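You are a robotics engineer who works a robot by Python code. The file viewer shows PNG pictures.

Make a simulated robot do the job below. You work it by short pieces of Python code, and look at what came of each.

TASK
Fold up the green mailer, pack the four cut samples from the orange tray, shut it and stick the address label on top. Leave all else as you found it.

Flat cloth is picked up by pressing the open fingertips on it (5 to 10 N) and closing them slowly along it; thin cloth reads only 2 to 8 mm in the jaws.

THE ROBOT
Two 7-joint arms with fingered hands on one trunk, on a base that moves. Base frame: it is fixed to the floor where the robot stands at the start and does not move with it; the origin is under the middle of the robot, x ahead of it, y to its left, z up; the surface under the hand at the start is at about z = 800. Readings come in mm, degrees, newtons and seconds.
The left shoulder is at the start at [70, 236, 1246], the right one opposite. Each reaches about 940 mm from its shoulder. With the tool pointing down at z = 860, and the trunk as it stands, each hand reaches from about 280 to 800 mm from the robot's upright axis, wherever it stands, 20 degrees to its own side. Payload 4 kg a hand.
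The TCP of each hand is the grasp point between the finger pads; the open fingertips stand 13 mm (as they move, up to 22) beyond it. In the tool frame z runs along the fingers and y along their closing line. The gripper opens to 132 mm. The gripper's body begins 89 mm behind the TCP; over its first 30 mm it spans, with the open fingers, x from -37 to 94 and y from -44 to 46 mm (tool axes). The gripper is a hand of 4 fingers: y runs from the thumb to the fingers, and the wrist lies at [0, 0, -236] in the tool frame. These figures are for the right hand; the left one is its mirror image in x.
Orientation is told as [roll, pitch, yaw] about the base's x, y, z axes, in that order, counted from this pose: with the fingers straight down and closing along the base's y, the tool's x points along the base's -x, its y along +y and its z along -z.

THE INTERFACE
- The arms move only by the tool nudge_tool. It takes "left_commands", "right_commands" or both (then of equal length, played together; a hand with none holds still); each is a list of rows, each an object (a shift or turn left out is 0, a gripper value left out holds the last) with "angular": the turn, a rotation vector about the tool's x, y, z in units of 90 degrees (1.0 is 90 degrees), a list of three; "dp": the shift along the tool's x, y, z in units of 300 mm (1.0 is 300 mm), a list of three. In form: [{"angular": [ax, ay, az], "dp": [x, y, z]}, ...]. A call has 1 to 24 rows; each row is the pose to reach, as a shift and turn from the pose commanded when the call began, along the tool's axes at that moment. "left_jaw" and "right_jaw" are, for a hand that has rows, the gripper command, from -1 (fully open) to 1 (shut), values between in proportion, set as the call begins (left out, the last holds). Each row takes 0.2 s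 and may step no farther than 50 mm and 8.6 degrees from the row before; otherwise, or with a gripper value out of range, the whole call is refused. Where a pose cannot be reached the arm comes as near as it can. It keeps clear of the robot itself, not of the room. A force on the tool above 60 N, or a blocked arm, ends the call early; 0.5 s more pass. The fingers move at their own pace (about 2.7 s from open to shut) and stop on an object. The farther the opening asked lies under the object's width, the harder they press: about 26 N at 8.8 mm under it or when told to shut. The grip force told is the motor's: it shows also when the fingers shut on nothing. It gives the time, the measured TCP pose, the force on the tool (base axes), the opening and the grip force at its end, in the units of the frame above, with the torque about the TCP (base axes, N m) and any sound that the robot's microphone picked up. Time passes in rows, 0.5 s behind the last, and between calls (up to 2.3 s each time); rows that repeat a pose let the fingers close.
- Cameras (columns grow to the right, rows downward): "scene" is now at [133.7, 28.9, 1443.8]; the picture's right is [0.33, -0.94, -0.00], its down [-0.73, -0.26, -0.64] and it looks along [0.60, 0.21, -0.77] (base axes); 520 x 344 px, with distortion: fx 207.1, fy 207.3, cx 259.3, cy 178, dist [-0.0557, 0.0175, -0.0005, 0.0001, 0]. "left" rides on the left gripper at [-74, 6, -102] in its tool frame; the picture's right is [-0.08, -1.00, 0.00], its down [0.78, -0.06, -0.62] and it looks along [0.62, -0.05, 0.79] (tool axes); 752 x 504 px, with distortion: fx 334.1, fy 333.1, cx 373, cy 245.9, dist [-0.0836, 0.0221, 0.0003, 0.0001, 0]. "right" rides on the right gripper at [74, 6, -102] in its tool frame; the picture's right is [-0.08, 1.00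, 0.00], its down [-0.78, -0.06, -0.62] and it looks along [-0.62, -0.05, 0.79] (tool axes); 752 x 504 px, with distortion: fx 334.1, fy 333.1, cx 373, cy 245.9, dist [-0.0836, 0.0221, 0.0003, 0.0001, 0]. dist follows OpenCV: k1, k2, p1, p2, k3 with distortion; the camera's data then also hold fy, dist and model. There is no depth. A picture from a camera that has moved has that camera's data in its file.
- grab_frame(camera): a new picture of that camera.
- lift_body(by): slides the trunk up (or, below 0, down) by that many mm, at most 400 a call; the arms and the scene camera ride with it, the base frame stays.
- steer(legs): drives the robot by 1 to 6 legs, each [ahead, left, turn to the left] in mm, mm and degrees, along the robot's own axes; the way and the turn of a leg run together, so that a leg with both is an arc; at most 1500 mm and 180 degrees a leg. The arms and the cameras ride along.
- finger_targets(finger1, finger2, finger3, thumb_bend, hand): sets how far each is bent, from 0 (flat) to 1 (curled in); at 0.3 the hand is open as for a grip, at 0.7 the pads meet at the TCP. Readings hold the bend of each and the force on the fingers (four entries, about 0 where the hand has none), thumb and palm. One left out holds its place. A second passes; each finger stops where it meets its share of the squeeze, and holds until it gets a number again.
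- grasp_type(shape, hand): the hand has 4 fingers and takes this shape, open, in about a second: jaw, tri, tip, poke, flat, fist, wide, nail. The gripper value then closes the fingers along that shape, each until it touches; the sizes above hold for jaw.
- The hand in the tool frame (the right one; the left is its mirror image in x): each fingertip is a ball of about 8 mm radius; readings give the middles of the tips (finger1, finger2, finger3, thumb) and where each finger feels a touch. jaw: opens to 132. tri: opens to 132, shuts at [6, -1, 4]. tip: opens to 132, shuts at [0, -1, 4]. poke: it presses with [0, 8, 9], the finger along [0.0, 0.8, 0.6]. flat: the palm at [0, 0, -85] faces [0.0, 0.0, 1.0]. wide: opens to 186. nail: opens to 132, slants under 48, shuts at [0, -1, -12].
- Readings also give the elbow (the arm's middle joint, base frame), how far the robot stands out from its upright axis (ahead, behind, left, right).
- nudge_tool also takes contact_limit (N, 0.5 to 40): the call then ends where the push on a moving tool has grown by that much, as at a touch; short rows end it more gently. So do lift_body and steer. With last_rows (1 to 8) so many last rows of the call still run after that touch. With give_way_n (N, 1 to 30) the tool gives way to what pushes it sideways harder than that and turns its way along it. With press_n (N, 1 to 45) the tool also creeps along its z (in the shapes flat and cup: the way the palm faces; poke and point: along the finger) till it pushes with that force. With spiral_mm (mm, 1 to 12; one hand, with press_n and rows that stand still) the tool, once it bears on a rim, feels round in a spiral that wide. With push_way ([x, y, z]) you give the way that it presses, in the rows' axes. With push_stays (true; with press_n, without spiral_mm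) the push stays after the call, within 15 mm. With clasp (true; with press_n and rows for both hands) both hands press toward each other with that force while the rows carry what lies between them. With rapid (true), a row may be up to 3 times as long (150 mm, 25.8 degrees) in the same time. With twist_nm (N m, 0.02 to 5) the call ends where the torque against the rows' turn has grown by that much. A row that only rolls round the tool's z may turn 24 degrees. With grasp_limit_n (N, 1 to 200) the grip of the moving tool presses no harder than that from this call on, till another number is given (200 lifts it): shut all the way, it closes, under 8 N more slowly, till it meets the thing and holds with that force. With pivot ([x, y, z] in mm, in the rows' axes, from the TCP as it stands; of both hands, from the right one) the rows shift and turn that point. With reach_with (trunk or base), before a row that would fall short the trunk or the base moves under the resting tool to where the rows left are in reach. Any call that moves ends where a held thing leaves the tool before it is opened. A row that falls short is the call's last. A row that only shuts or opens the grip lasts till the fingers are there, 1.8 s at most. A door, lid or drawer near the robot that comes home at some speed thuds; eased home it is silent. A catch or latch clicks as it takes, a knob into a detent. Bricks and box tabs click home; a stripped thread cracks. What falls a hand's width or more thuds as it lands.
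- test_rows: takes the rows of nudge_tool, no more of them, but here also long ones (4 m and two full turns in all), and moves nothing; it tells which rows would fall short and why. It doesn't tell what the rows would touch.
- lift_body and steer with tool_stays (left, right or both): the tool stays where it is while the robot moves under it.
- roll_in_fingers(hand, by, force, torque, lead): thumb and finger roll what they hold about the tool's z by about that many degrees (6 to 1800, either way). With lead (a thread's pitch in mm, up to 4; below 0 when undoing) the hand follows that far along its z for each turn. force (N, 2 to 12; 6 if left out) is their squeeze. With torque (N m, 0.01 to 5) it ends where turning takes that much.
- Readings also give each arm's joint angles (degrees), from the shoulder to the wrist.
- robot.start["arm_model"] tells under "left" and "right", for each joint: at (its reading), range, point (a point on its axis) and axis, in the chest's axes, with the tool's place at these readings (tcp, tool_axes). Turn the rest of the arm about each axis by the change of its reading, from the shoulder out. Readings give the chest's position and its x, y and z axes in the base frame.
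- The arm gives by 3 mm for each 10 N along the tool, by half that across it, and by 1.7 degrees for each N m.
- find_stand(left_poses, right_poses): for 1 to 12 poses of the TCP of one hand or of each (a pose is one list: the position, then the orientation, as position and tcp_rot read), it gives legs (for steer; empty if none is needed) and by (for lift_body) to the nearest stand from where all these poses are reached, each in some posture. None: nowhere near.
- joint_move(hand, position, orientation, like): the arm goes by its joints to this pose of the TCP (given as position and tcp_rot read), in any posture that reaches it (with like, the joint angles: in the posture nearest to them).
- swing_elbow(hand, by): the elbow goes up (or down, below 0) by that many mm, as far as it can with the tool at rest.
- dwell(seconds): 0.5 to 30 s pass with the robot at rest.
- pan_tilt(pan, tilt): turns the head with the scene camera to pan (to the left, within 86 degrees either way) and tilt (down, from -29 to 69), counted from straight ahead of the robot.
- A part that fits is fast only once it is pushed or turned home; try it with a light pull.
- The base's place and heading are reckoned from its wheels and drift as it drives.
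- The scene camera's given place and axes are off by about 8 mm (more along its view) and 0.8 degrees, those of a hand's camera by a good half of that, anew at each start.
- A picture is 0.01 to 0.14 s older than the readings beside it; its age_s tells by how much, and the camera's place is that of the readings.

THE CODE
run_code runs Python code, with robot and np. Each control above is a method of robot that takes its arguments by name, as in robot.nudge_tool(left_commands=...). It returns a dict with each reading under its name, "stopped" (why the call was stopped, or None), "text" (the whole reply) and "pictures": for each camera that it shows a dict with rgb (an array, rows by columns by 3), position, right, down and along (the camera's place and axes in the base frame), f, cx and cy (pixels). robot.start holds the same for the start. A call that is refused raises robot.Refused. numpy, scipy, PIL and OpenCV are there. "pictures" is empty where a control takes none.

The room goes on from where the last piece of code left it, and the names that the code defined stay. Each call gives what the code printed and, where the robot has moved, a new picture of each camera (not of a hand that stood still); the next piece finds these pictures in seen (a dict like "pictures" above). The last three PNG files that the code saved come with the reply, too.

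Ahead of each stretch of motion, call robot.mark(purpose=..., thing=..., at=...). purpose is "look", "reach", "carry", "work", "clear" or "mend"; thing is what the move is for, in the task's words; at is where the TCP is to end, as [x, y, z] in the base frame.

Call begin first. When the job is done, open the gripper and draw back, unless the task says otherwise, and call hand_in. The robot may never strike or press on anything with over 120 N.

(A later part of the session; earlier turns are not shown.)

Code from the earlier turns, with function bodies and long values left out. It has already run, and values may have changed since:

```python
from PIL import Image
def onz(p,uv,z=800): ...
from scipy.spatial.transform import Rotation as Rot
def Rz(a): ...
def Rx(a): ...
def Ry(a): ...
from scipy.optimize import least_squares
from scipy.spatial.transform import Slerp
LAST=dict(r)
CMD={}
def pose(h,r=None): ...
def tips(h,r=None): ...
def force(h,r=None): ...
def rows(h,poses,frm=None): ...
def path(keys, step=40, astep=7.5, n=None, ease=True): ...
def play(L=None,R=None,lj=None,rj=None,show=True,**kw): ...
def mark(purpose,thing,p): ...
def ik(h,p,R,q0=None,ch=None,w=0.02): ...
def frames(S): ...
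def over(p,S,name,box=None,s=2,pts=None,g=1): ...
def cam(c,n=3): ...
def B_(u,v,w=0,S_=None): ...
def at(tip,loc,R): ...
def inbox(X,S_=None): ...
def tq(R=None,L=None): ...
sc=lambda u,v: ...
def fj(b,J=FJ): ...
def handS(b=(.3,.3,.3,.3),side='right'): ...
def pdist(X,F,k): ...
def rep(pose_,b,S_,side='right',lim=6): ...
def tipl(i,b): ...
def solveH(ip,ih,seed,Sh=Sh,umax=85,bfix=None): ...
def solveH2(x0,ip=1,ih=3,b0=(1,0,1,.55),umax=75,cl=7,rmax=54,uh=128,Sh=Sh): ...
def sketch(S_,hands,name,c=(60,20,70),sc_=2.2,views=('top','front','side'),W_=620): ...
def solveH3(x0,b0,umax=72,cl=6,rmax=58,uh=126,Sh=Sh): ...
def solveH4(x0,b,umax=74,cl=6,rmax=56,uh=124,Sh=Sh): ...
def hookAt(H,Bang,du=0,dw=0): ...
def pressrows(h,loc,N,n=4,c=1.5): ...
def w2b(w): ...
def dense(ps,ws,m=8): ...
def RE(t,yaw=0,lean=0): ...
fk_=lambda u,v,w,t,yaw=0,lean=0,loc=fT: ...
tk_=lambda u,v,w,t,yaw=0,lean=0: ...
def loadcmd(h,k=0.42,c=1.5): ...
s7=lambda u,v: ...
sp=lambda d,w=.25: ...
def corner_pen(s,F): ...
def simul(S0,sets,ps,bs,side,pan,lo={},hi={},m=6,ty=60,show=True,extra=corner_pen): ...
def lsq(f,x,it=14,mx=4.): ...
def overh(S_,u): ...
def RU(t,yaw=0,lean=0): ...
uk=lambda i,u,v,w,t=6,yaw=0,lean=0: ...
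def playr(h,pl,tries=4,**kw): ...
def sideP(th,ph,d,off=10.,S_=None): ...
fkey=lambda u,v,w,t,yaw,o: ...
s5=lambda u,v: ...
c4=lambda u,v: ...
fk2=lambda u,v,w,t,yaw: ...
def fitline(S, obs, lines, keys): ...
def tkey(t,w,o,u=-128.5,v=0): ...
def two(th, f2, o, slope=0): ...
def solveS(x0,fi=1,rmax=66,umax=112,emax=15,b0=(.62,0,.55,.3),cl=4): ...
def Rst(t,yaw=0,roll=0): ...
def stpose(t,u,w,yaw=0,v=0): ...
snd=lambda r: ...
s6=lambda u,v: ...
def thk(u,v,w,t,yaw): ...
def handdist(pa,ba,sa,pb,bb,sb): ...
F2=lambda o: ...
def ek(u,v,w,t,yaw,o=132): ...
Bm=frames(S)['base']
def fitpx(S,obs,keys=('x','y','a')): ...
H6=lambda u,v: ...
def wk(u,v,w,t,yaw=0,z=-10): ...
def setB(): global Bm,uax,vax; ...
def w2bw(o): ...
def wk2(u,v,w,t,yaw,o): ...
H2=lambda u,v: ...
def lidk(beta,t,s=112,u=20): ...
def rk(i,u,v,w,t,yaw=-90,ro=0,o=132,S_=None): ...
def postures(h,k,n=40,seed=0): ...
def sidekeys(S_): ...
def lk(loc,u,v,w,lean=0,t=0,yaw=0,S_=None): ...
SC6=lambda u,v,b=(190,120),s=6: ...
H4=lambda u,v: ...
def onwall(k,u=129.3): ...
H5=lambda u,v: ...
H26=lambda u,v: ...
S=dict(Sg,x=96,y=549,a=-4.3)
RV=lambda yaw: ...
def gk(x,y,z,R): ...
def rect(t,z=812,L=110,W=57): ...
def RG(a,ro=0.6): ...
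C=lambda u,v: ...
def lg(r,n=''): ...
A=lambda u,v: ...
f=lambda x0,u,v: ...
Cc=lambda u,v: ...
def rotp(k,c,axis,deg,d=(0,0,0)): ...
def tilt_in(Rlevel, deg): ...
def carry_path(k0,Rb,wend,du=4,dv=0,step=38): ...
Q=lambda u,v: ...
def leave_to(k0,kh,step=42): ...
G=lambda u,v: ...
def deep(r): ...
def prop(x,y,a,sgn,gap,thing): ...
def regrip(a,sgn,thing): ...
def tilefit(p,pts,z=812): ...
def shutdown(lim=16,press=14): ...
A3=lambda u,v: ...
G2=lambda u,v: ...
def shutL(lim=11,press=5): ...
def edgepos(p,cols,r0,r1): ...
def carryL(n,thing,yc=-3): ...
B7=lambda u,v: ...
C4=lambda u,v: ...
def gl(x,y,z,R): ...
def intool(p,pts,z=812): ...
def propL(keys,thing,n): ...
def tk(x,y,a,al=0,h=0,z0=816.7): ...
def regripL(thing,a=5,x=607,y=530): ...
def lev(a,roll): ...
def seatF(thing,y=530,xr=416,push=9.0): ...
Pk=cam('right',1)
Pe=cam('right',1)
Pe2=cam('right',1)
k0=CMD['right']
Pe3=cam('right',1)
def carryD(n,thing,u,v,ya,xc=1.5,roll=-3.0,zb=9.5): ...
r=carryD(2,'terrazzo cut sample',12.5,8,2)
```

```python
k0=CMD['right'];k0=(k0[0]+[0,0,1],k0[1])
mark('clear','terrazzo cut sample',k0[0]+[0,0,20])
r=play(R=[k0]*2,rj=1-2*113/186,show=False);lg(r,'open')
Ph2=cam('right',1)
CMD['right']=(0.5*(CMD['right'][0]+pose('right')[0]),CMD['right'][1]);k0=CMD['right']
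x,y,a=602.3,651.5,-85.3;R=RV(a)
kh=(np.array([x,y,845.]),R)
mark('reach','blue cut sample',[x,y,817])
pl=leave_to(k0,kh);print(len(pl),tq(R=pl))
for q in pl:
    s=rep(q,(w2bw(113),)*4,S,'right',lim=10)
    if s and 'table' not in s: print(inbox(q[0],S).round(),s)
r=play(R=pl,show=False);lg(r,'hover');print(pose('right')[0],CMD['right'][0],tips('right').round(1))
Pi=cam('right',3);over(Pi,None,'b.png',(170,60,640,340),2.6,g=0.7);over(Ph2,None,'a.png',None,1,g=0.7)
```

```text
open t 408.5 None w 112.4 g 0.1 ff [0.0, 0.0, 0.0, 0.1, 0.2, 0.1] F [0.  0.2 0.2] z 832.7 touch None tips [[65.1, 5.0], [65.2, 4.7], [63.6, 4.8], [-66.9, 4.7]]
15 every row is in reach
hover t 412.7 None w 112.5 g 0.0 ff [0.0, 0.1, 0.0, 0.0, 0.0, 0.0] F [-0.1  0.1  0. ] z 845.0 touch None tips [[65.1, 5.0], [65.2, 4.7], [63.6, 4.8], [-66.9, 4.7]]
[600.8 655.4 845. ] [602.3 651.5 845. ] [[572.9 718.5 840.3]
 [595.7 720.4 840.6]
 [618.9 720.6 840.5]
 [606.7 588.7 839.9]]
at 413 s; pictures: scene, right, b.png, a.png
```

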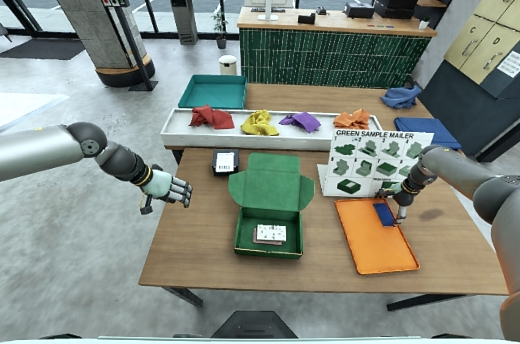

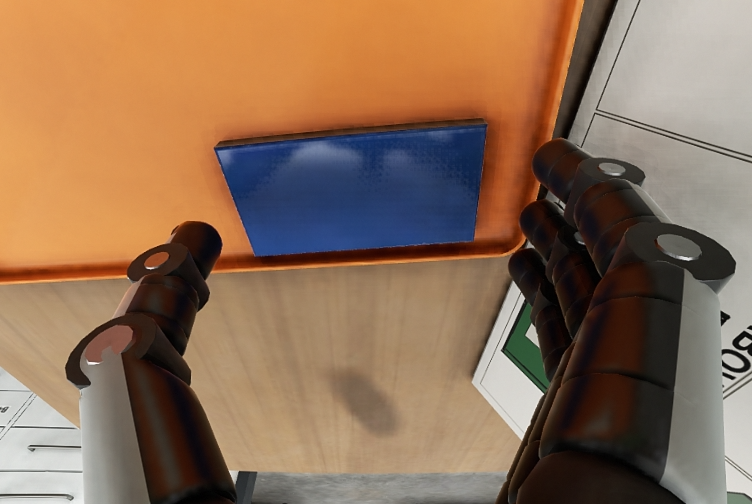

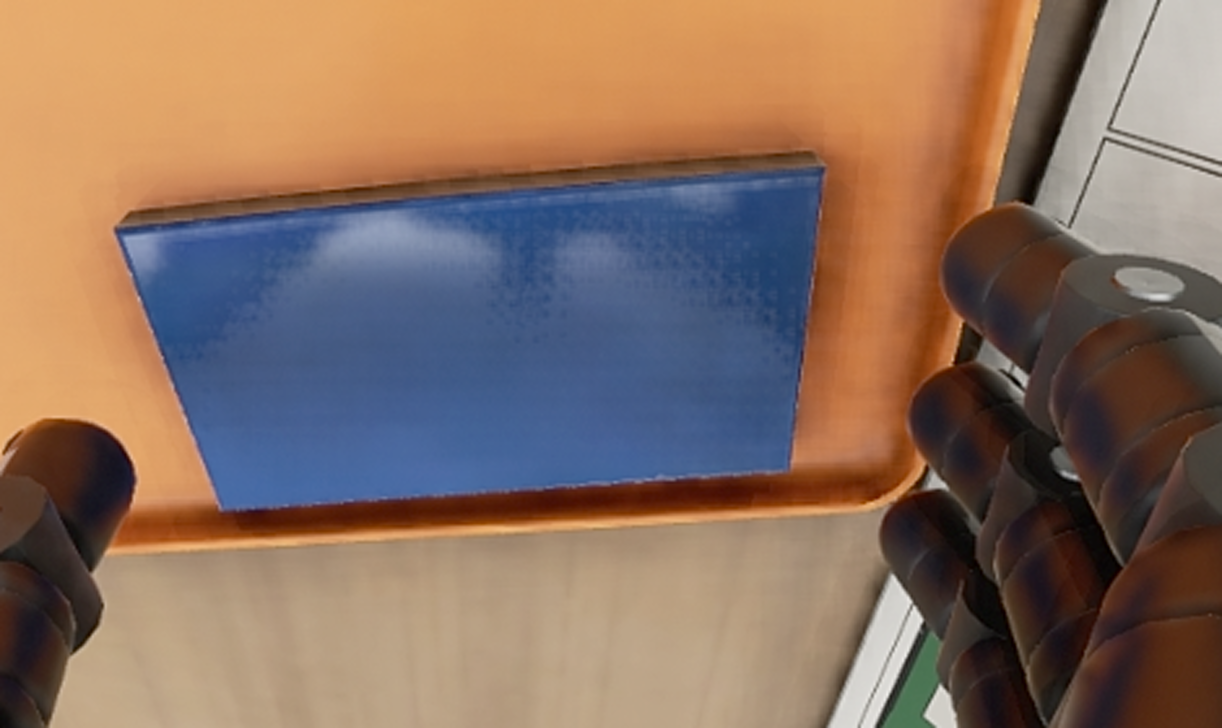

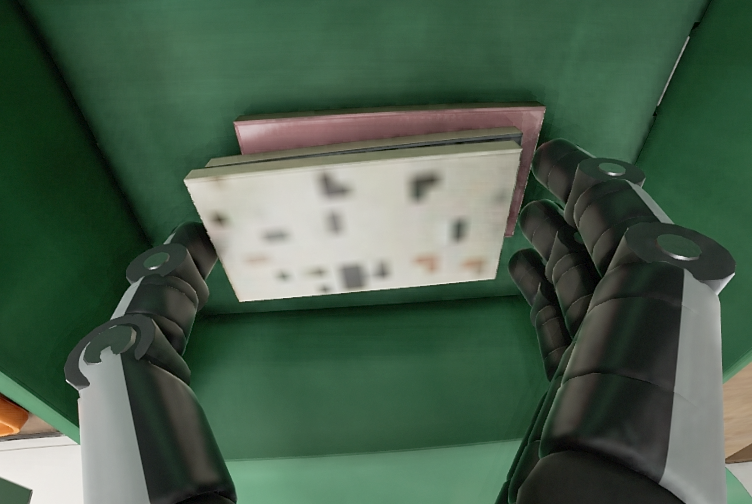

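```python
G3=lambda u,v:(170+(u+.5)/2.6-.5,60+(v+.5)/2.6-.5)
m=intool(Pi,[G3(115,229),G3(825,167),G3(790,471),G3(222,509)])
print('back rim inner/outer');intool(Pi,[G3(1020,20),G3(985,180),G3(940,360),G3(1037,20),G3(1000,180),G3(955,355)],817)
print('right rim');intool(Pi,[G3(120,545),G3(800,508),G3(900,487),G3(120,555),G3(800,517)],817)
c=onz(Ph2,np.array([(184,179),(523,148),(497,278),(239,301)]),828.5);print([inbox(q,S).round(1).tolist() for q in c],inbox(c.mean(0),S).round(1))
print(LAST['right_joint angles'])
```

```text
[[27.5, -60.7], [28.2, 49.8], [-30.2, 50.5], [-30.4, -60.2]] [-1.2 -5.2 33. ]
back rim inner/outer
[[48.7, 72.5], [26.6, 72.6], [-4.3, 72.1], [48.6, 74.9], [26.5, 74.9], [-3.5, 74.6]] [23.8 73.6 28.4]
right rim
[[-33.8, -80.8], [-35.4, 51.8], [-31.8, 70.4], [-36.4, -81.8], [-37.7, 52.1]] [-35.    2.3  28. ]
[[71.7, -16.6, 25.0], [-41.0, -20.1, 25.0], [-43.6, 39.5, 25.0], [70.1, 42.9, 25.0]] [14.3 11.4 25. ]
[70.5, 44.3, -105.7, 36.3, -60.0, 14.3, 83.3]
at 413 s; pictures: none, as the robot has not moved
```

```python
k0=CMD['right'];d=k0[1]@[0.5,-4.3,0]
mark('reach','blue cut sample',k0[0]+d-[0,0,28])
pl=[(k0[0]+d*f-[0,0,h],k0[1]) for f,h in ((.7,8),(1,18),(1,24),(1,27))]
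r=play(R=pl,show=False);lg(r,'down');print(tips('right').round(1))
assert force('right')[2]<5 and tips('right')[:,2].max()<816
r=shutL(12,4)
pm=pose('right');print(pm[0],CMD['right'][0])
CMD['right']=(np.array([*(0.4*CMD['right'][0][:2]+0.6*pm[0][:2]),816.7-0.3*force('right')[2]]),CMD['right'][1])
c0=CMD['right'][0]+CMD['right'][1]@[0,-3,0];print(c0)
pl=propL([tk(c0[0]-10,c0[1]-22,-84,0,0),tk(570,588,-62,0,0),tk(555,552,-30,0,0),tk(558,534,-4,2,1.2),tk(574,529,5,8,2.8),tk(596,529.5,5,9,3)],'blue',16)
```

```text
down t 414.0 None w 112.5 g 0.1 ff [0.1, 0.0, 0.0, 0.0, 0.9, 0.1] F [ 0.5 -0.1  1.4] z 817.0 touch [None, None, None, [-1.4, -69.9, 12.9]] tips [[65.1, 5.0], [65.2, 4.7], [63.6, 4.8], [-66.9, 4.7]]
[[573.  712.8 812.4]
 [595.8 714.7 812.6]
 [619.  715.  812.5]
 [607.  583.1 811.9]]
press t 414.6 None w 112.4 g 0.1 ff [0.1, 0.0, 0.1, 0.0, 2.0, 0.0] F [0.9 0.4 2. ] z 816.8 touch [None, None, None, [0.6, -71.7, 13.4]] tips [[65.1, 5.0], [65.2, 4.7], [63.6, 4.8], [-66.9, 4.7]]
shut t 415.8 None w 103.7 g 11.8 ff [4.1, 4.3, 4.1, 0.0, 11.7, 0.0] F [-0.4 -0.8  1.6] z 817.3 touch [[23.6, 53.6, 5.1], [-0.3, 52.6, 5.8], [-23.2, 53.4, 6.1], [-0.3, -56.4, 5.4]] tips [[59.3, 5.9], [59.4, 5.0], [59.4, 5.1], [-63.8, 3.7]]
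seat t 416.4 None w 102.7 g 11.9 ff [5.0, 4.8, 4.7, 0.0, 12.0, 0.0] F [-0.1 -0.2  4.3] z 817.3 touch [[23.7, 54.6, 7.4], [0.4, 54.4, 6.6], [-22.6, 54.2, 5.7], [0.2, -56.5, 4.6]] tips [[59.3, 5.9], [59.4, 5.0], [59.4, 5.1], [-63.8, 3.7]]
[601.8 650.9 817.3] [602.2 647.2 816. ]
[602.2 646.4 815.4]
every row is in reach
[592. 627. 817.] thumb [599. 562. 813.]
[584. 615. 817.] thumb [597. 551. 813.]
[578. 605. 817.] thumb [597. 543. 813.]
[572. 597. 817.] thumb [598. 537. 813.]
[567. 588. 817.] thumb [600. 531. 813.]
[562. 579. 817.] thumb [601. 527. 813.]
[558. 570. 817.] thumb [603. 523. 813.]
[554. 562. 817.] thumb [605. 521. 813.]
[552. 555. 817.] thumb [608. 521. 813.]
[552. 549. 817.] thumb [612. 522. 813.]
[553. 543. 817.] thumb [615. 524. 814.]
[553. 539. 818.] thumb [617. 526. 816.]
[554. 535. 820.] thumb [619. 529. 818.]
[558. 531. 823.] thumb [623. 531. 824.]
[567. 529. 826.] thumb [632. 534. 831.]
[590. 529. 828.] thumb [655. 535. 834.]
[600. 530. 827.] thumb [665. 535. 833.]
[602. 530. 824.] thumb [667. 535. 829.]
at 416 s; pictures: scene, right
```

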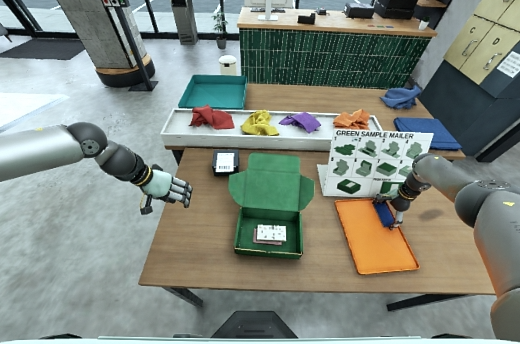

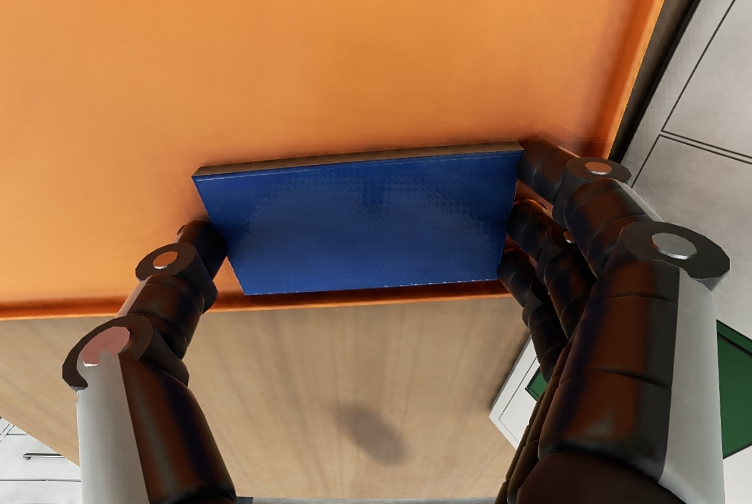

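```python
pl=propL([tk(c0[0]-10,c0[1]-22,-84,0,0.3),tk(570,588,-62,0,0.3),tk(555,552,-30,0,0.3),tk(558,534,-4,2,1.2),tk(574,529,5,8,2.8),tk(596,529.5,5,9,3)],'blue',16)
mark('work','blue cut sample',pl[-1][0])
r=play(R=pl,show=False);lg(r,'prop')
Pe=cam('right',1);over(Pe,None,'a.png',None,1,g=0.8)
tc=r.get('right_touch')
rimpx=Pe['rgb'][60:140,150:300].astype(int);col=[(150+np.argmax((rimpx[i,:,0]-rimpx[i,:,2])>110)) for i in (0,40,75)];print(col)
if not r['stopped'] and r['right_gripper_width']>97 and 205<col[1]<240: r=regripL('blue cut sample')
```

```text
every row is in reach
[592. 627. 817.] thumb [599. 562. 813.]
[584. 615. 817.] thumb [597. 551. 813.]
[578. 605. 817.] thumb [597. 543. 813.]
[572. 597. 817.] thumb [598. 537. 813.]
[567. 588. 817.] thumb [600. 531. 813.]
[562. 579. 817.] thumb [601. 527. 813.]
[558. 570. 817.] thumb [603. 523. 813.]
[554. 562. 817.] thumb [605. 521. 813.]
[552. 555. 817.] thumb [608. 521. 813.]
[552. 549. 817.] thumb [612. 522. 814.]
[553. 543. 818.] thumb [615. 524. 815.]
[553. 539. 818.] thumb [617. 526. 816.]
[554. 535. 820.] thumb [619. 529. 818.]
[558. 531. 823.] thumb [623. 531. 824.]
[567. 529. 826.] thumb [632. 534. 831.]
[590. 529. 828.] thumb [655. 535. 834.]
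[600. 530. 827.] thumb [665. 535. 833.]
[602. 530. 824.] thumb [667. 535. 829.]
prop t 420.4 None w 102.3 g 11.5 ff [4.3, 4.5, 5.3, 0.0, 9.7, 0.1] F [-0.3  0.9  2.4] z 824.3 touch [[22.0, 53.8, 6.2], [-0.8, 54.6, 7.3], [-23.3, 56.2, 8.4], [-0.1, -57.2, 5.5]] tips [[59.3, 5.9], [59.4, 5.0], [59.4, 5.1], [-63.8, 3.7]]
[np.int64(201), np.int64(214), np.int64(226)]
down t 422.1 None w 111.0 g 0.1 ff [0.8, 0.8, 0.0, 0.1, 0.2, 0.1] F [-0.  -1.   1.5] z 821.1 touch [[21.2, 69.5, 12.3], [-1.3, 68.8, 13.7], None, None] tips [[64.1, 5.4], [64.1, 5.4], [63.7, 5.5], [-67.6, 3.1]]
[[540.5 499.1 811.5]
 [538.5 521.9 811.5]
 [536.8 544.9 811.4]
 [669.3 532.9 822.5]]
shut t 423.3 None w 104.1 g 16.1 ff [4.8, 5.4, 5.0, 0.0, 14.6, 0.0] F [-0.6 -0.   1.6] z 821.3 touch [[23.1, 54.6, 5.3], [0.3, 55.4, 6.7], [-22.5, 53.5, 5.9], [0.7, -56.4, 2.9]] tips [[60.9, 4.9], [60.8, 5.0], [59.3, 5.5], [-63.3, 3.9]]
at 423 s; pictures: scene, right, a.png
```

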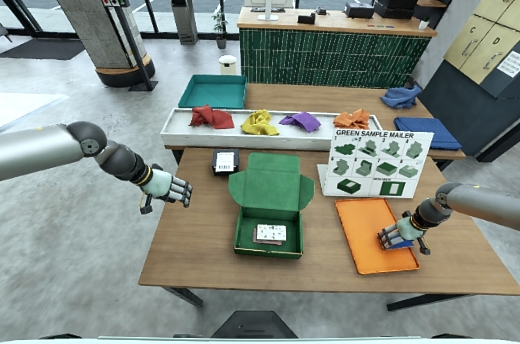

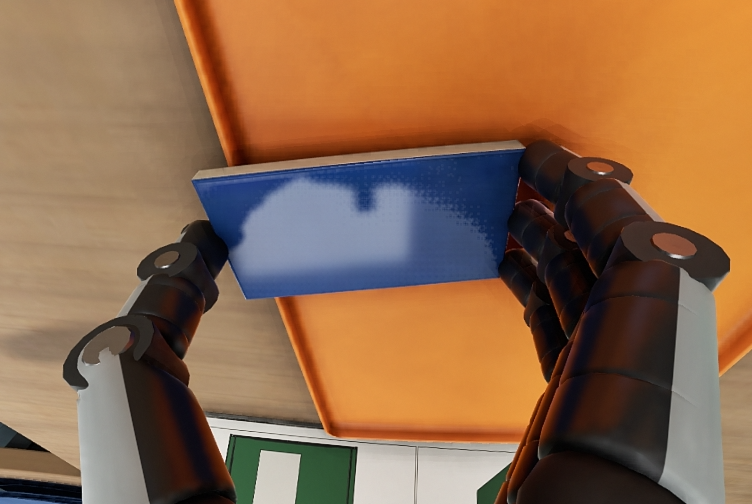

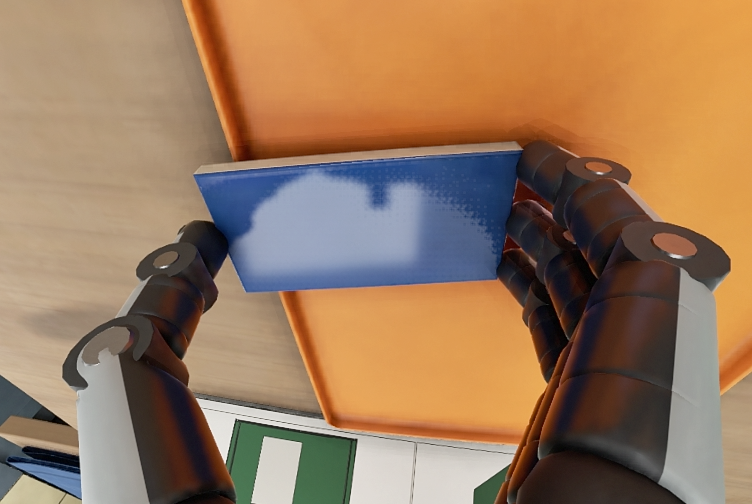

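```python
k0=CMD['right'];Rl=lev(5,-1.5)
ks=lambda dz:at([416,530,817+dz],[0,42,13.4],Rl)
pl=[(k0[0]+[0,0,4],k0[1])]+path([(k0[0]+[0,0,4],k0[1]),(k0[0]+[-14,0,17],k0[1]),(ks(14)[0]+[22,2,2],Rl),ks(7)],step=36)+[ks(2),ks(-2),ks(-6),ks(-9.5),ks(-11)]
mark('work','blue cut sample',ks(-4)[0])
r=play(R=pl,show=False);lg(r,'seat')
Pe2=cam('right',1)
assert not r['stopped']
k0=CMD['right'];mark('carry','blue cut sample',B_(12,8,34))
r=play(R=[(k0[0]+[0,0,d],k0[1]) for d in (6,14,24)],show=False);lg(r,'lift')
tc=np.array(r['right_touch'],float);print(tc[:3,2].mean(),tc[3,2])
if tc[:3,2].mean()<5.7 and tc[3,2]<4.8: r=carryD(3.3,'blue cut sample',14.5,10,2,xc=0)
```

```text
seat t 425.8 None w 102.5 g 16.0 ff [4.8, 4.8, 5.0, 0.1, 15.9, 0.0] F [ 2.5 -0.   8.4] z 822.8 touch [[23.4, 52.7, 4.9], [0.1, 53.1, 4.9], [-23.0, 52.6, 4.8], [0.0, -57.5, 3.2]] tips [[58.7, 4.5], [58.9, 5.8], [58.8, 5.5], [-63.3, 3.9]]
lift t 426.8 None w 102.5 g 16.5 ff [5.2, 5.2, 5.2, 0.1, 15.7, 0.0] F [ 0.2  0.2 -1.4] z 842.7 touch [[23.0, 52.6, 4.4], [-0.5, 53.4, 5.0], [-21.9, 53.6, 5.4], [-0.3, -57.2, 3.3]] tips [[58.7, 4.5], [58.9, 5.8], [58.8, 5.5], [-63.3, 3.9]]
4.933333333333334 3.3
16 every row is in reach
placed t 430.4 None w 102.5 g 16.0 ff [5.4, 5.2, 5.3, 0.0, 15.2, 0.1] F [-0.3 -1.1  1.8] z 843.2 touch [[22.9, 53.5, 4.1], [0.5, 52.5, 4.5], [-23.6, 53.6, 5.9], [-0.6, -56.9, 2.8]] tips [[58.7, 4.5], [58.9, 5.8], [58.8, 5.5], [-63.3, 3.9]]
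at 430 s; pictures: scene, right
```

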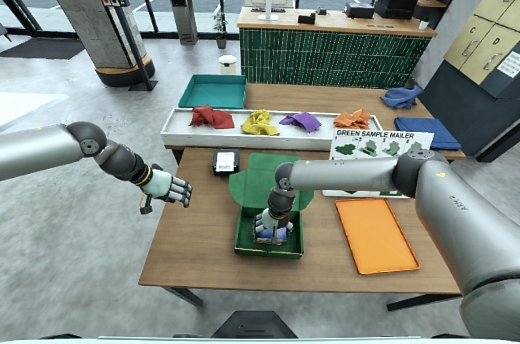

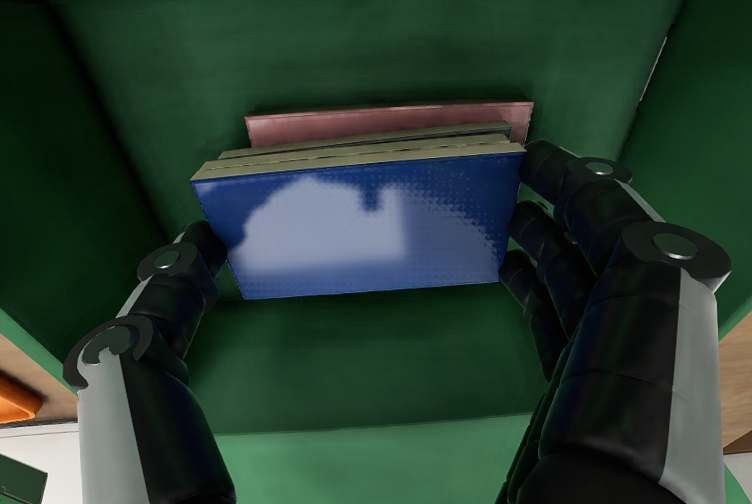

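```python
from scipy.optimize import brentq
def Sx(S0=None,**k): s=dict(S0 or S);s.update(k);return s
def Rt(t,a=-90,S0=None): S0=S0 or S;return Rz(S0['a'])@Rx(t)@RV(a)
def lp(s,k,a,b,n=0):   # point of panel k (blank coordinates a,b), n mm off its mid-plane on the inner side
    return (frames(s)[k]@[a,b,n-1,1])[:3]
OP=80;bP=(w2bw(OP),)*4;HP,HR,HN=handS(bP);isf=np.array([n[0]=='f' for n in HN]);ith=list(HN).index('thT');if2=list(HN).index('f2T')
def p7(tau,rho,lid=-54,u=10,gap=0):
    s=Sx(lid=lid,tuck=tau);F=frames(s);R=Rt(s['B']+lid+rho)
    def pos(st): return lp(s,'lid',u,153+st,10)-R@HP[ith]
    def d(st): X=pos(st)+HP@R.T;return (pdist(X,F['tuck'],'tuck')-HR)[isf].min()-gap
    st=175
    while d(st-1)>0 and st>10: st-=1
    st=brentq(d,st-1,st);k=(pos(st),R);X=k[0]+HP@R.T;dd=(pdist(X,F['tuck'],'tuck')-HR);dd[~isf]=99
    L=(X[if2]-F['tuck'][:3,3])@F['tuck'][:3,:3]
    print(tau,rho,'thumb s %.0f'%st,HN[dd.argmin()],'ball r %.0f n %.0f'%(L[1]-304,L[2]),inbox(k[0],S).round(),'|',rep(k,bP,s,lim=6))
    return k
K7=[p7(t,r) for t,r in ((-10,-26),(5,-16),(20,-6),(35,3),(50,11),(65,17),(80,21),(95,23),(108,24))]
```

```text
-10 -26 thumb s 125 f1d ball r 67 n -23 [ 10. 236. 156.] | lid/thT 0, tuck/f1d -0, tuck/f1m 3, tuck/f2d 0, tuck/f2m 3, tuck/f3d 0, tuck/f3m 3
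5 -16 thumb s 123 f3d ball r 65 n -24 [ 10. 232. 164.] | lid/thT 0, tuck/f1d 0, tuck/f1m 2, tuck/f2d 0, tuck/f2m 2, tuck/f3d 0, tuck/f3m 2
20 -6 thumb s 120 f2d ball r 62 n -24 [ 10. 226. 170.] | lid/thT 0, tuck/f1d 0, tuck/f1m 2, tuck/f2d 0, tuck/f2m 2, tuck/f3d 0, tuck/f3m 2
35 3 thumb s 115 f1d ball r 59 n -25 [ 10. 217. 174.] | lid/thT 0, tuck/f1d 0, tuck/f1m 1, tuck/f2d 0, tuck/f2m 1, tuck/f3d 0, tuck/f3m 1
50 11 thumb s 108 f1m ball r 55 n -24 [ 10. 206. 176.] | lid/thT 0, lid/thd 6, tuck/f1d 0, tuck/f1m 0, tuck/f2d 0, tuck/f2m 0, tuck/f3d 0, tuck/f3m 0
65 17 thumb s 99 f3m ball r 51 n -22 [ 10. 195. 174.] | lid/thT 0, lid/thd 6, tuck/f1d 1, tuck/f1m 0, tuck/f2d 1, tuck/f2m 0, tuck/f3d 1, tuck/f3m 0
80 21 thumb s 86 f2m ball r 48 n -19 [ 10. 181. 170.] | lid/thT 1, lid/thd 5, tuck/f1d 1, tuck/f1m -0, tuck/f2d 1, tuck/f2m -0, tuck/f3d 1, tuck/f3m -0
95 23 thumb s 70 f3d ball r 46 n -13 [ 10. 165. 162.] | lid/thT 0, lid/thd 5, tuck/f1T 3, tuck/f1d 0, tuck/f1m 1, tuck/f2T 3, tuck/f2d 0, tuck/f2m 1, tuck/f3T 3, tuck/f3d -0, tuck/f3m 1
108 24 thumb s 57 f1d ball r 47 n -11 [ 10. 153. 156.] | lid/thT 0, lid/thd 5, tuck/f1T 0, tuck/f1d -0, tuck/f1m 5, tuck/f2T 0, tuck/f2d -0, tuck/f2m 5, tuck/f3T 0, tuck/f3d 0, tuck/f3m 5
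at 430 s; pictures: none, as the robot has not moved
```

```python
def pr(lid,tau,t,r=42,u=10):
    s=Sx(lid=lid,tuck=tau);R=Rt(t);F=frames(s)
    def pos(n): return lp(s,'tuck',u,304+r,n)-R@HP[if2]
    def d(n): X=pos(n)+HP@R.T;return (pdist(X,F['tuck'],'tuck')-HR)[isf].min()
    n=brentq(d,-45,-6);k=(pos(n),R);print(lid,tau,t,'n %.0f'%n,inbox(k[0],S).round(),rep(k,bP,s,lim=6));return k
K8=[pr(-50,88,42,44),pr(-38,72,34),pr(-22,70,36),pr(-8,72,40),pr(4,74,45)]
k00=K7[0];back=Bm[:3,:3]@np.array([0,1.,0])
KA=[(k00[0]+12*back+[0,0,45],k00[1]),(k00[0]+12*back+[0,0,8],k00[1])]
allk=KA+K7+K8
o=simul(S,{'lid':-52.5,'tuck':-10},allk,[bP[0]]*len(allk),'right',['lid','tuck','wR'],lo={'lid':-110},m=8,extra=None)
```

```text
-50 88 42 n -10 [ 10. 154. 176.] tuck/f1T 0, tuck/f1d 0, tuck/f1m 2, tuck/f2T 0, tuck/f2d 0, tuck/f2m 2, tuck/f3T 0, tuck/f3d 0, tuck/f3m 2
-38 72 34 n -10 [ 10. 133. 205.] tuck/f1T 0, tuck/f1d 0, tuck/f1m 2, tuck/f2T 0, tuck/f2d 0, tuck/f2m 2, tuck/f3T 0, tuck/f3d 0, tuck/f3m 2
-22 70 36 n -9 [ 10.  90. 223.] tuck/f1T -0, tuck/f1d 2, tuck/f2T -0, tuck/f2d 2, tuck/f3T -0, tuck/f3d 2
-8 72 40 n -9 [ 10.  47. 226.] tuck/f1T -0, tuck/f1d 3, tuck/f2T -0, tuck/f2d 3, tuck/f3T -0, tuck/f3d 3
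4 74 45 n -9 [ 10.  12. 218.] tuck/f1T -0, tuck/f1d 4, tuck/f2T -0, tuck/f2d 4, tuck/f3T -0, tuck/f3d 4
0 [ 10. 248. 164.] {'lid': -54, 'tuck': -10} | lid/thT 0
1 [ 10. 236. 156.] {'lid': -54, 'tuck': -9} | lid/thT 0, tuck/f1d 0, tuck/f2d 0, tuck/f3d 0
2 [ 10. 232. 164.] {'lid': -54, 'tuck': 4} | lid/thT -0, tuck/f1d -0, tuck/f2d -0, tuck/f3d -0
3 [ 10. 226. 170.] {'lid': -54, 'tuck': 19} | lid/thT -0, tuck/f1d -0, tuck/f2d -0, tuck/f3d -0
4 [ 10. 217. 174.] {'lid': -54, 'tuck': 34} | lid/thT -0, tuck/f1d -0, tuck/f1m 0, tuck/f2d -0, tuck/f2m 0, tuck/f3d -0, tuck/f3m 0
5 [ 10. 206. 176.] {'lid': -54, 'tuck': 50} | lid/thT 0, tuck/f1d -0, tuck/f1m -0, tuck/f2d -0, tuck/f2m -0, tuck/f3d -0, tuck/f3m -0
6 [ 10. 195. 174.] {'lid': -54, 'tuck': 64} | lid/thT 1, tuck/f1d -0, tuck/f1m -0, tuck/f2d -0, tuck/f2m -0, tuck/f3d -0, tuck/f3m -0
7 [ 10. 181. 170.] {'lid': -54, 'tuck': 79} | lid/thT 1, tuck/f1d -0, tuck/f1m -0, tuck/f2d -0, tuck/f2m -0, tuck/f3d -0, tuck/f3m -0
8 [ 10. 165. 162.] {'lid': -54, 'tuck': 95} | lid/thT 0, tuck/f1d -0, tuck/f1m 0, tuck/f2d -0, tuck/f2m 0, tuck/f3d -0, tuck/f3m 0
9 [ 10. 153. 156.] {'lid': -54, 'tuck': 108} | lid/thT 0, tuck/f1T -0, tuck/f1d -0, tuck/f2T -0, tuck/f2d -0, tuck/f3T -0, tuck/f3d -0
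10 [ 10. 154. 176.] {'lid': -40, 'tuck': 78} | tuck/f1m -0, tuck/f1p 0, tuck/f2m -0, tuck/f2p 0, tuck/f3m -0, tuck/f3p 0
11 [ 10. 133. 205.] {'lid': -33, 'tuck': 62} | tuck/f1m 0, tuck/f2m 0, tuck/f3m 0
12 [ 10.  90. 223.] {'lid': -18, 'tuck': 59} | tuck/f1T -0, tuck/f1d 1, tuck/f2T -0, tuck/f2d 1, tuck/f3T -0, tuck/f3d 1
13 [ 10.  47. 226.] {'lid': -6, 'tuck': 67} | tuck/f1T -0, tuck/f2T -0, tuck/f3T -0
14 [ 10.  12. 218.] {'lid': -52, 'tuck': 48} | 
set {'lid': -52, 'tuck': 48}
at 430 s; pictures: none, as the robot has not moved
```

```python
def pb(lid,t,sl,u=10):
    s=Sx(lid=lid,tuck=48);R=Rt(t);F=frames(s)
    def pos(n): return lp(s,'lid',u,153+sl,n)-R@HP[if2]
    def d(n): X=pos(n)+HP@R.T;return (np.minimum(pdist(X,F['tuck'],'tuck'),pdist(X,F['lid'],'lid'))-HR)[isf].min()
    n=brentq(d,-30,-4);k=(pos(n),R);print(lid,t,'n %.0f'%n,inbox(k[0],S).round(),rep(k,bP,s,lim=8));return k
K8=[pr(-52,86,40,42),pr(-45,62,22,35),pr(-33,55,9,22,14),pr(-19,54,2,7,22),pb(-7,0,147,33),pb(1,0,132,45)]
allk=KA+K7+K8
for ty in (60,75):
    o=simul(S,{'lid':-52.5,'tuck':-10},allk,[bP[0]]*len(allk),'right',['lid','tuck','wR'],lo={'lid':-110},m=8,ty=ty,extra=None,show=(ty==60))
    print([(s['lid'],s['tuck']) for s in o[9:]])
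q=None
for k in allk:
    q,e=ik('right',*k,q0=q);print(q.round(),round(e,1))
```

```text
-52 86 40 n -10 [ 10. 160. 173.] tuck/f1T 1, tuck/f1d 0, tuck/f1m 0, tuck/f2T 1, tuck/f2d 0, tuck/f2m 0, tuck/f3T 1, tuck/f3d 0, tuck/f3m 0
-45 62 22 n -12 [ 10. 158. 196.] tuck/f1T 2, tuck/f1d 2, tuck/f1m 0, tuck/f2T 2, tuck/f2d 2, tuck/f2m 0, tuck/f3T 2, tuck/f3d 2, tuck/f3m 0
-33 55 9 n -10 [ 14. 132. 216.] tuck/f1T 0, tuck/f1d 2, tuck/f2T 0, tuck/f2d 2, tuck/f3T -0, tuck/f3d 2
-19 54 2 n -10 [ 22. 103. 228.] lid/f1T 3, lid/f2T 3, lid/f3T 3, tuck/f1T 0, tuck/f1d 4, tuck/f2T 0, tuck/f2d 4, tuck/f3T 0, tuck/f3d 4
-7 0 n -10 [ 33.  77. 222.] lid/f1T 0, lid/f1d -0, lid/f2T 0, lid/f2d -0, lid/f3T 0, lid/f3d -0, tuck/f1T 2, tuck/f1d 0, tuck/f2T 2, tuck/f2d 0, tuck/f3T 2, tuck/f3d 0
1 0 n -9 [ 45.  56. 211.] lid/f1T 0, lid/f1d 0, lid/f1m 7, lid/f2T 0, lid/f2d 0, lid/f2m 7, lid/f3T 0, lid/f3d 0, lid/f3m 7, tuck/f1d 3, tuck/f1m 6, tuck/f2d 3, tuck/f2m 6, tuck/f3d 3, tuck/f3m 6
0 [ 10. 248. 164.] {'lid': -54, 'tuck': -10} | lid/thT 0
1 [ 10. 236. 156.] {'lid': -54, 'tuck': -9} | lid/thT 0, tuck/f1d 0, tuck/f2d 0, tuck/f3d 0
2 [ 10. 232. 164.] {'lid': -54, 'tuck': 4} | lid/thT -0, tuck/f1d -0, tuck/f2d -0, tuck/f3d -0
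3 [ 10. 226. 170.] {'lid': -54, 'tuck': 19} | lid/thT -0, tuck/f1d -0, tuck/f2d -0, tuck/f3d -0
4 [ 10. 217. 174.] {'lid': -54, 'tuck': 34} | lid/thT -0, tuck/f1d -0, tuck/f1m 0, tuck/f2d -0, tuck/f2m 0, tuck/f3d -0, tuck/f3m 0
5 [ 10. 206. 176.] {'lid': -54, 'tuck': 50} | lid/thT 0, tuck/f1d -0, tuck/f1m -0, tuck/f2d -0, tuck/f2m -0, tuck/f3d -0, tuck/f3m -0
6 [ 10. 195. 174.] {'lid': -54, 'tuck': 64} | lid/thT 1, tuck/f1d -0, tuck/f1m -0, tuck/f2d -0, tuck/f2m -0, tuck/f3d -0, tuck/f3m -0
7 [ 10. 181. 170.] {'lid': -54, 'tuck': 79} | lid/thT 1, tuck/f1d -0, tuck/f1m -0, tuck/f2d -0, tuck/f2m -0, tuck/f3d -0, tuck/f3m -0
8 [ 10. 165. 162.] {'lid': -54, 'tuck': 95} | lid/thT 0, tuck/f1d -0, tuck/f1m 0, tuck/f2d -0, tuck/f2m 0, tuck/f3d -0, tuck/f3m 0
9 [ 10. 153. 156.] {'lid': -54, 'tuck': 108} | lid/thT 0, tuck/f1T -0, tuck/f1d -0, tuck/f2T -0, tuck/f2d -0, tuck/f3T -0, tuck/f3d -0
10 [ 10. 160. 173.] {'lid': -43, 'tuck': 78} | tuck/f1m 0, tuck/f1p 0, tuck/f2m 0, tuck/f2p 0, tuck/f3m 0, tuck/f3p 0
11 [ 10. 158. 196.] {'lid': -40, 'tuck': 53} | tuck/f1m 0, tuck/f2m 0, tuck/f3m 0
12 [ 14. 132. 216.] {'lid': -32, 'tuck': 52} | tuck/f1T 0, tuck/f2T 0, tuck/f3T 0
13 [ 22. 103. 228.] {'lid': -19, 'tuck': 50} | tuck/f1T 0, tuck/f2T 0, tuck/f3T 0
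14 [ 33.  77. 222.] {'lid': -7, 'tuck': 48} | lid/f1T 1, lid/f1d 0, lid/f2T 1, lid/f2d 0, lid/f3T 1, lid/f3d 0, tuck/f1d 0, tuck/f2d 0, tuck/f3d 0
15 [ 45.  56. 211.] {'lid': 1, 'tuck': 48} | lid/f1T 0, lid/f1d 0, lid/f2T 0, lid/f2d 0, lid/f3T 0, lid/f3d 0
set {'lid': -52, 'tuck': 48}
[(np.float64(-53.6), np.float64(107.8)), (np.float64(-43.1), np.float64(77.7)), (np.float64(-40.3), np.float64(53.5)), (np.float64(-32.3), np.float64(51.7)), (np.float64(-18.7), np.float64(50.3)), (np.float64(-6.9), np.float64(47.9)), (np.float64(1.0), np.float64(47.8))]
set {'lid': -52, 'tuck': 33}
[(np.float64(-53.5), np.float64(107.8)), (np.float64(-43.0), np.float64(77.5)), (np.float64(-37.3), np.float64(47.3)), (np.float64(-30.2), np.float64(38.8)), (np.float64(-17.7), np.float64(35.0)), (np.float64(-6.9), np.float64(32.8)), (np.float64(1.0), np.float64(32.8))]
[ 69.  -5. -18.  23. -74. -76.  90.] 0.1
[ 61.  -5. -14.  29. -62. -81.  77.] 0.0
[ 57.  -5. -10.  36. -63. -85.  78.] 0.0
[ 44.  -4. -12.  60. -59. -89.  76.] 0.0
[ 38.   2. -22.  75. -54. -84.  79.] 0.0
[ 36.  12. -36.  85. -47. -78.  86.] 0.0
[ 40.  21. -53.  93. -35. -74.  91.] 0.0
[ 45.  27. -69.  98. -21. -73.  94.] 0.0
[ 51.  30. -83. 100.  -7. -74.  94.] 0.0
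[ 54.  31. -93. 102.   4. -75.  91.] 0.0
[ 55.  30. -98. 103.  15. -76.  85.] 0.0
[ 27.  19. -48. 102.  -8. -81.  62.] 0.0
[ 25.   1. -27.  96.   2. -99.  29.] 0.0
[  28.   -4.  -22.   93.    7. -113.   20.] 0.0
[  25.   -7.  -17.   95.    0. -115.   23.] 34.3
[  20.   -6.  -17.  100.    0. -115.   22.] 46.9
[  16.   -5.  -17.  105.    0. -115.   22.] 47.1
at 430 s; pictures: none, as the robot has not moved
```

```python
def ph(lid,t,drop,u=10,gap=0,tau=50):
    # fingers behind the lid/tuck crease, ball 'drop' mm down the finger from the crease
    s=Sx(lid=lid,tuck=tau);R=Rt(t);F=frames(s);c=lp(s,'lid',u,304)
    dn=Rz(S['a'])@Rx(t-14)@[0,0,-1.];bk=Rz(S['a'])@Rx(t-14)@[0,1.,0]
    def pos(n): return c+drop*dn+n*bk-R@HP[if2]
    def d(n): X=pos(n)+HP@R.T;return (np.minimum(pdist(X,F['tuck'],'tuck'),pdist(X,F['lid'],'lid'))-HR)[isf].min()-gap
    n=45
    while d(n-1)>0: n-=1
    n=brentq(d,n-1,n);k=(pos(n),R);print(lid,t,'n %.0f'%n,inbox(k[0],S).round(),rep(k,bP,s,lim=9));return k
KU=[(B_(10,172,180),Rt(36)),(B_(10,186,184),Rt(14)),(B_(10,186,165),Rt(-3))]
for k in KU: print([rep(k,bP,Sx(tuck=t),lim=6) for t in (35,50,62)])
K8=[ph(-53,-8,15,gap=4),ph(-45,-6,15,12),ph(-32,-3,16,18),ph(-19,0,17,26),ph(-7,2,18,36),ph(1,4,20,45)]
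allk=KA+K7+KU+K8
for ty in (60,75):
    o=simul(S,{'lid':-52.5,'tuck':-10},allk,[bP[0]]*len(allk),'right',['lid','tuck','wR'],lo={'lid':-110},m=8,ty=ty,extra=None,show=False)
    print([(float(s['lid']),float(s['tuck'])) for s in o[9:]])
k0=CMD['right'];u,v,w=inbox(k0[0],S)
KL=[(B_(u,v,85),k0[1]),(B_(u,v+25,150),Rt(-2,-20)),(B_(10,140,228),Rt(2,-62)),(B_(10,235,228),Rt(5,-88))]
for k in path([k0]+KL+KA,step=30):
    print(inbox(k[0],S).round(),rep(k,(w2bw(113),)*4,S,lim=12),'|',rep(k,bP,S,lim=12))
print(robot.test_rows(right_commands=rows('right',KL+KA+K7[::2]+KU+K8))['text'][:600])
```

```text
['', 'tuck/f1T -5, tuck/f1d -2, tuck/f2T -5, tuck/f2d -2, tuck/f3T -5, tuck/f3d -2', 'tuck/f1T -4, tuck/f1d -10, tuck/f1m -0, tuck/f2T -4, tuck/f2d -10, tuck/f2m -0, tuck/f3T -4, tuck/f3d -10, tuck/f3m -0']
['tuck/f1T -3, tuck/f1d -10, tuck/f1m -4, tuck/f2T -3, tuck/f2d -10, tuck/f2m -4, tuck/f3T -3, tuck/f3d -10, tuck/f3m -4', 'tuck/f1d 3, tuck/f1m -1, tuck/f2d 3, tuck/f2m -1, tuck/f3d 3, tuck/f3m -1', '']
['tuck/f1m -4, tuck/f1p -11, tuck/f2m -4, tuck/f2p -11, tuck/f3m -4, tuck/f3p -11', 'tuck/f1p 0, tuck/f2p 0, tuck/f3p 0', '']
-53 -8 n 39 [ 10. 196. 138.] tuck/body 1, tuck/cam -3, tuck/f1p 4, tuck/f2p 4, tuck/f3p 4
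-45 -6 n 27 [ 12. 173. 158.] tuck/body 2, tuck/cam 2, tuck/f1p 0, tuck/f2p 0, tuck/f3p 0
-32 -3 n 13 [ 18. 136. 184.] lid/f1T 8, lid/f1d 3, lid/f1m 8, lid/f2T 8, lid/f2d 3, lid/f2m 8, lid/f3T 8, lid/f3d 3, lid/f3m 8, tuck/body 5, tuck/cam 7, tuck/f1d 3, tuck/f1m 6, tuck/f1p -0, tuck/f2d 3, tuck/f2m 6, tuck/f2p 0, tuck/f3d 3, tuck/f3m 6, tuck/f3p 0
-19 0 n 10 [ 26. 104. 199.] lid/f1T 4, lid/f1d 0, lid/f1m 5, lid/f2T 4, lid/f2d 0, lid/f2m 5, lid/f3T 4, lid/f3d 0, lid/f3m 5, tuck/cam 8, tuck/f1d 0, tuck/f1m 4, tuck/f1p 9, tuck/f2d 0, tuck/f2m 4, tuck/f2p 9, tuck/f3d 0, tuck/f3m 4, tuck/f3p 9
-7 2 n 11 [ 36.  75. 206.] lid/f1T 1, lid/f1d -0, lid/f1m 5, lid/f2T 1, lid/f2d 0, lid/f2m 5, lid/f3T 1, lid/f3d 0, lid/f3m 5, tuck/f1d 1, tuck/f1m 4, tuck/f2d 1, tuck/f2m 4, tuck/f3d 1, tuck/f3m 4
1 4 n 12 [ 45.  56. 206.] lid/f1T 0, lid/f1d 0, lid/f1m 4, lid/f2T 0, lid/f2d -0, lid/f2m 4, lid/f3T 0, lid/f3d 0, lid/f3m 4, tuck/f1d 2, tuck/f1m 4, tuck/f2d 2, tuck/f2m 4, tuck/f3d 2, tuck/f3m 4
set {'lid': -52, 'tuck': 48}
[(-53.6, 107.8), (-52.5, 72.3), (-51.4, 48.9), (-51.2, 48.6), (-53.7, 48.7), (-45.4, 51.2), (-33.0, 52.1), (-18.9, 47.8), (-6.9, 47.8), (1.0, 47.8)]
set {'lid': -52, 'tuck': 33}
[(-53.5, 107.8), (-52.4, 72.2), (-45.8, 37.3), (-44.6, 37.8), (-53.4, 47.9), (-43.9, 47.5), (-30.2, 46.9), (-18.9, 42.3), (-6.9, 33.1), (1.0, 32.8)]
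[12. 10. 59.]  | 
[12. 10. 82.]  | 
[ 12.  12. 104.]  | 
[ 12.  20. 125.]  | 
[ 12.  31. 144.]  | 
[ 11.  44. 163.]  | 
[ 11.  60. 183.]  | 
[ 11.  80. 202.]  | 
[ 10. 102. 217.]  | 
[ 10. 126. 226.]  | 
[ 10. 150. 228.]  | 
[ 10. 180. 228.]  | 
[ 10. 210. 228.]  | 
[ 10. 233. 228.]  | 
[ 10. 247. 210.]  | 
[ 10. 248. 186.]  | 
[ 10. 248. 164.] lid/thT 5, lid/thd 10 | lid/thT -2, lid/thd 3, tuck/thT 3, tuck/thd 6
every row is in reach
right fingertips at the last pose, as now bent (base frame): [[908.0, -54.0, 1010.0], [931.0, -53.0, 1010.0], [954.0, -52.0, 1010.0], [937.0, -175.0, 1002.0]]
at 430 s; pictures: scene
```

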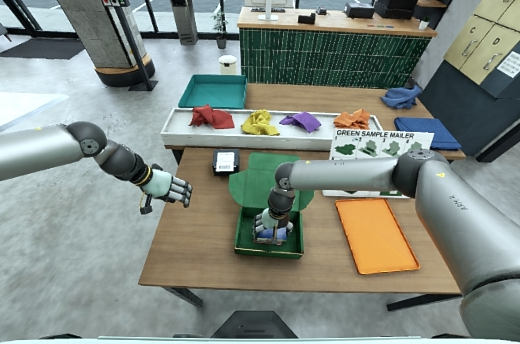

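```python
Mx=np.diag([-1.,1,1])
def mirror(k,S0=None):
    T=frames(S0 or S)['base'];Q=T[:3,:3];return (T[:3,3]+Q@Mx@Q.T@(k[0]-T[:3,3]),Q@Mx@Q.T@k[1]@Mx)
OL=44;bL=(w2b(OL),)*4;LP,LR,LN=handS(bL);jth=list(LN).index('thT');jf1=list(LN).index('f1T')
def Lpose(lid,phi,side='right',d=42,sl=108,lean=24,dt=0,gw=0,gl_=0,tau=50,S0=None,show=True,x0=None):
    s=Sx(S0,lid=lid,wR=phi,wL=phi,tuck=tau);F=frames(s)
    th=lp(s,'wR',108+d,153+sl,-(10+gw))
    def mk(x):
        R=Rz(s['a'])@Rx(s['B']+lid-90+x[2])@Ry(x[1])@RV(x[0]);return (th-R@LP[jth],R)
    oth=np.array([n not in('thT',) for n in LN]);nf=np.array([n not in('f1T','thT') for n in LN])
    lim=np.where(np.array([n in('f1d','thd') for n in LN]),1.5,7.);lim[[n in('cam','body','wrist','block') for n in LN]]=14
    def f(x):
        k=mk(x);X=k[0]+LP@k[1].T;L=(X[jf1]-F['lid'][:3,3])@F['lid'][:3,:3]
        o=[3*(L[2]+1+9.5+gl_),sp(94-L[0],1),sp(296-L[1],1),(x[1]-lean)*.12,(x[2]-dt)*.15]
        return np.r_[o,sp(pdist(X,F['lid'],'lid')[nf]-LR[nf]-lim[nf]),sp(pdist(X,F['wR'],'wR')[oth]-LR[oth]-lim[oth]),sp(pdist(X,F['tuck'],'tuck')-LR-np.maximum(lim,5))]
    x=least_squares(f,x0 or [-20-phi*.5,lean,dt]).x;k=mk(x);L=(k[0]+k[1]@LP[jf1]-F['lid'][:3,3])@F['lid'][:3,:3]
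    if show: print(side,lid,phi,x.round(),'f1 u %.0f s %.0f n %.0f'%(L[0],L[1]-153,L[2]+1),'tcp',inbox(k[0],s).round(),'|',rep(k,bL,s,lim=8))
    return k if side=='right' else mirror(k,s)
for lid,phi in ((-8,0),(-6,25),(-4,52),(0,75),(2,100),(25,100),(52,100)): k=Lpose(lid,phi)
K8=[pr(-51,92,48,45),pr(-42,85,45,44),pr(-30,85,47,44),pr(-18,85,50,44),pr(-7,85,53,44)]
kl0=Lpose(-7,0,'left',tau=85,gw=3,gl_=3)
print(handdist(K8[-1],bP,'right',kl0,bL,'left'))
sketch(Sx(lid=-7,tuck=85),[(K8[-1],bP,'right'),(kl0,bL,'left')],'a.png',c=(-20,40,200),sc_=0.95,W_=500)
kr=Lpose(2,100);sketch(Sx(lid=2,tuck=50,wR=100,wL=100),[(kr,bL,'right'),(mirror(kr),bL,'left')],'b.png',c=(0,40,200),sc_=0.95,W_=500)
print(handdist(kr,bL,'right',mirror(kr),bL,'left'))
kr=Lpose(52,100);sketch(Sx(lid=52,tuck=50,wR=100,wL=100),[(kr,bL,'right'),(mirror(kr),bL,'left')],'c.png',c=(0,-40,170),sc_=0.95,W_=500)
```

```text
right -8 0 [-14.  16. -20.] f1 u 85 s 128 n -9 tcp [121. 133. 185.] | lid/f1T -0, lid/f1d 2, wR/thT 1, wR/thd 0, wR/thm 7
right -6 25 [-32.  25.  -8.] f1 u 91 s 134 n -9 tcp [127. 119. 192.] | lid/f1T -0, lid/f1d 2, tuck/f1d 6, wR/thT 1, wR/thd 1, wR/thm 7
right -4 52 [-52.  25.  -1.] f1 u 90 s 131 n -9 tcp [126. 103. 194.] | lid/f1T -0, lid/f1d 2, tuck/f1d 8, wR/thT 0, wR/thd 1
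right 0 75 [-65.  24.  -0.] f1 u 86 s 127 n -10 tcp [119.  86. 193.] | lid/f1T 0, lid/f1d 3, wR/thT 0, wR/thd 2
right 2 100 [-72.  24.   0.] f1 u 74 s 124 n -10 tcp [104.  78. 192.] | lid/f1T 0, lid/f1d 3, lid/f2T 7, wR/thT 0, wR/thd 4
right 25 100 [-72.  24.   0.] f1 u 74 s 124 n -10 tcp [104.  33. 180.] | lid/f1T 0, lid/f1d 3, lid/f2T 7, wR/thT 0, wR/thd 4
right 52 100 [-72.  24.   0.] f1 u 74 s 124 n -10 tcp [104.  -9. 146.] | lid/f1T 0, lid/f1d 3, lid/f2T 7, wR/thT 1, wR/thd 4
-51 92 48 n -10 [ 10. 156. 170.] tuck/f1T 1, tuck/f1d 0, tuck/f1m 1, tuck/f2T 1, tuck/f2d -0, tuck/f2m 1, tuck/f3T 1, tuck/f3d 0, tuck/f3m 1
-42 85 45 n -10 [ 10. 138. 189.] tuck/f1T 0, tuck/f1d -0, tuck/f1m 2, tuck/f2T 0, tuck/f2d -0, tuck/f2m 2, tuck/f3T 0, tuck/f3d 0, tuck/f3m 2
-30 85 47 n -10 [ 10. 107. 204.] tuck/f1T 0, tuck/f1d 1, tuck/f2T 0, tuck/f2d 1, tuck/f3T 0, tuck/f3d 1
-18 85 50 n -10 [ 10.  74. 211.] tuck/f1T -0, tuck/f1d 2, tuck/f2T -0, tuck/f2d 2, tuck/f3T -0, tuck/f3d 2
-7 85 53 n -9 [ 10.  44. 210.] tuck/f1T -0, tuck/f1d 3, tuck/f2T -0, tuck/f2d 3, tuck/f3T -0, tuck/f3d 3
left -7 0 [-16.  16. -12.] f1 u 85 s 126 n -12 tcp [121. 134. 186.] | lid/f1T 3, lid/f1d 5, wR/thT 4, wR/thd 2, wR/thm 6
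(76, np.str_('f1T'), np.str_('f1m'))
right 2 100 [-72.  24.   0.] f1 u 74 s 124 n -10 tcp [104.  78. 192.] | lid/f1T 0, lid/f1d 3, lid/f2T 7, wR/thT 0, wR/thd 4
(117, np.str_('cam'), np.str_('cam'))
right 52 100 [-72.  24.   0.] f1 u 74 s 124 n -10 tcp [104.  -9. 146.] | lid/f1T 0, lid/f1d 3, lid/f2T 7, wR/thT 1, wR/thd 4
at 430 s; pictures: a.png, b.png, c.png
```

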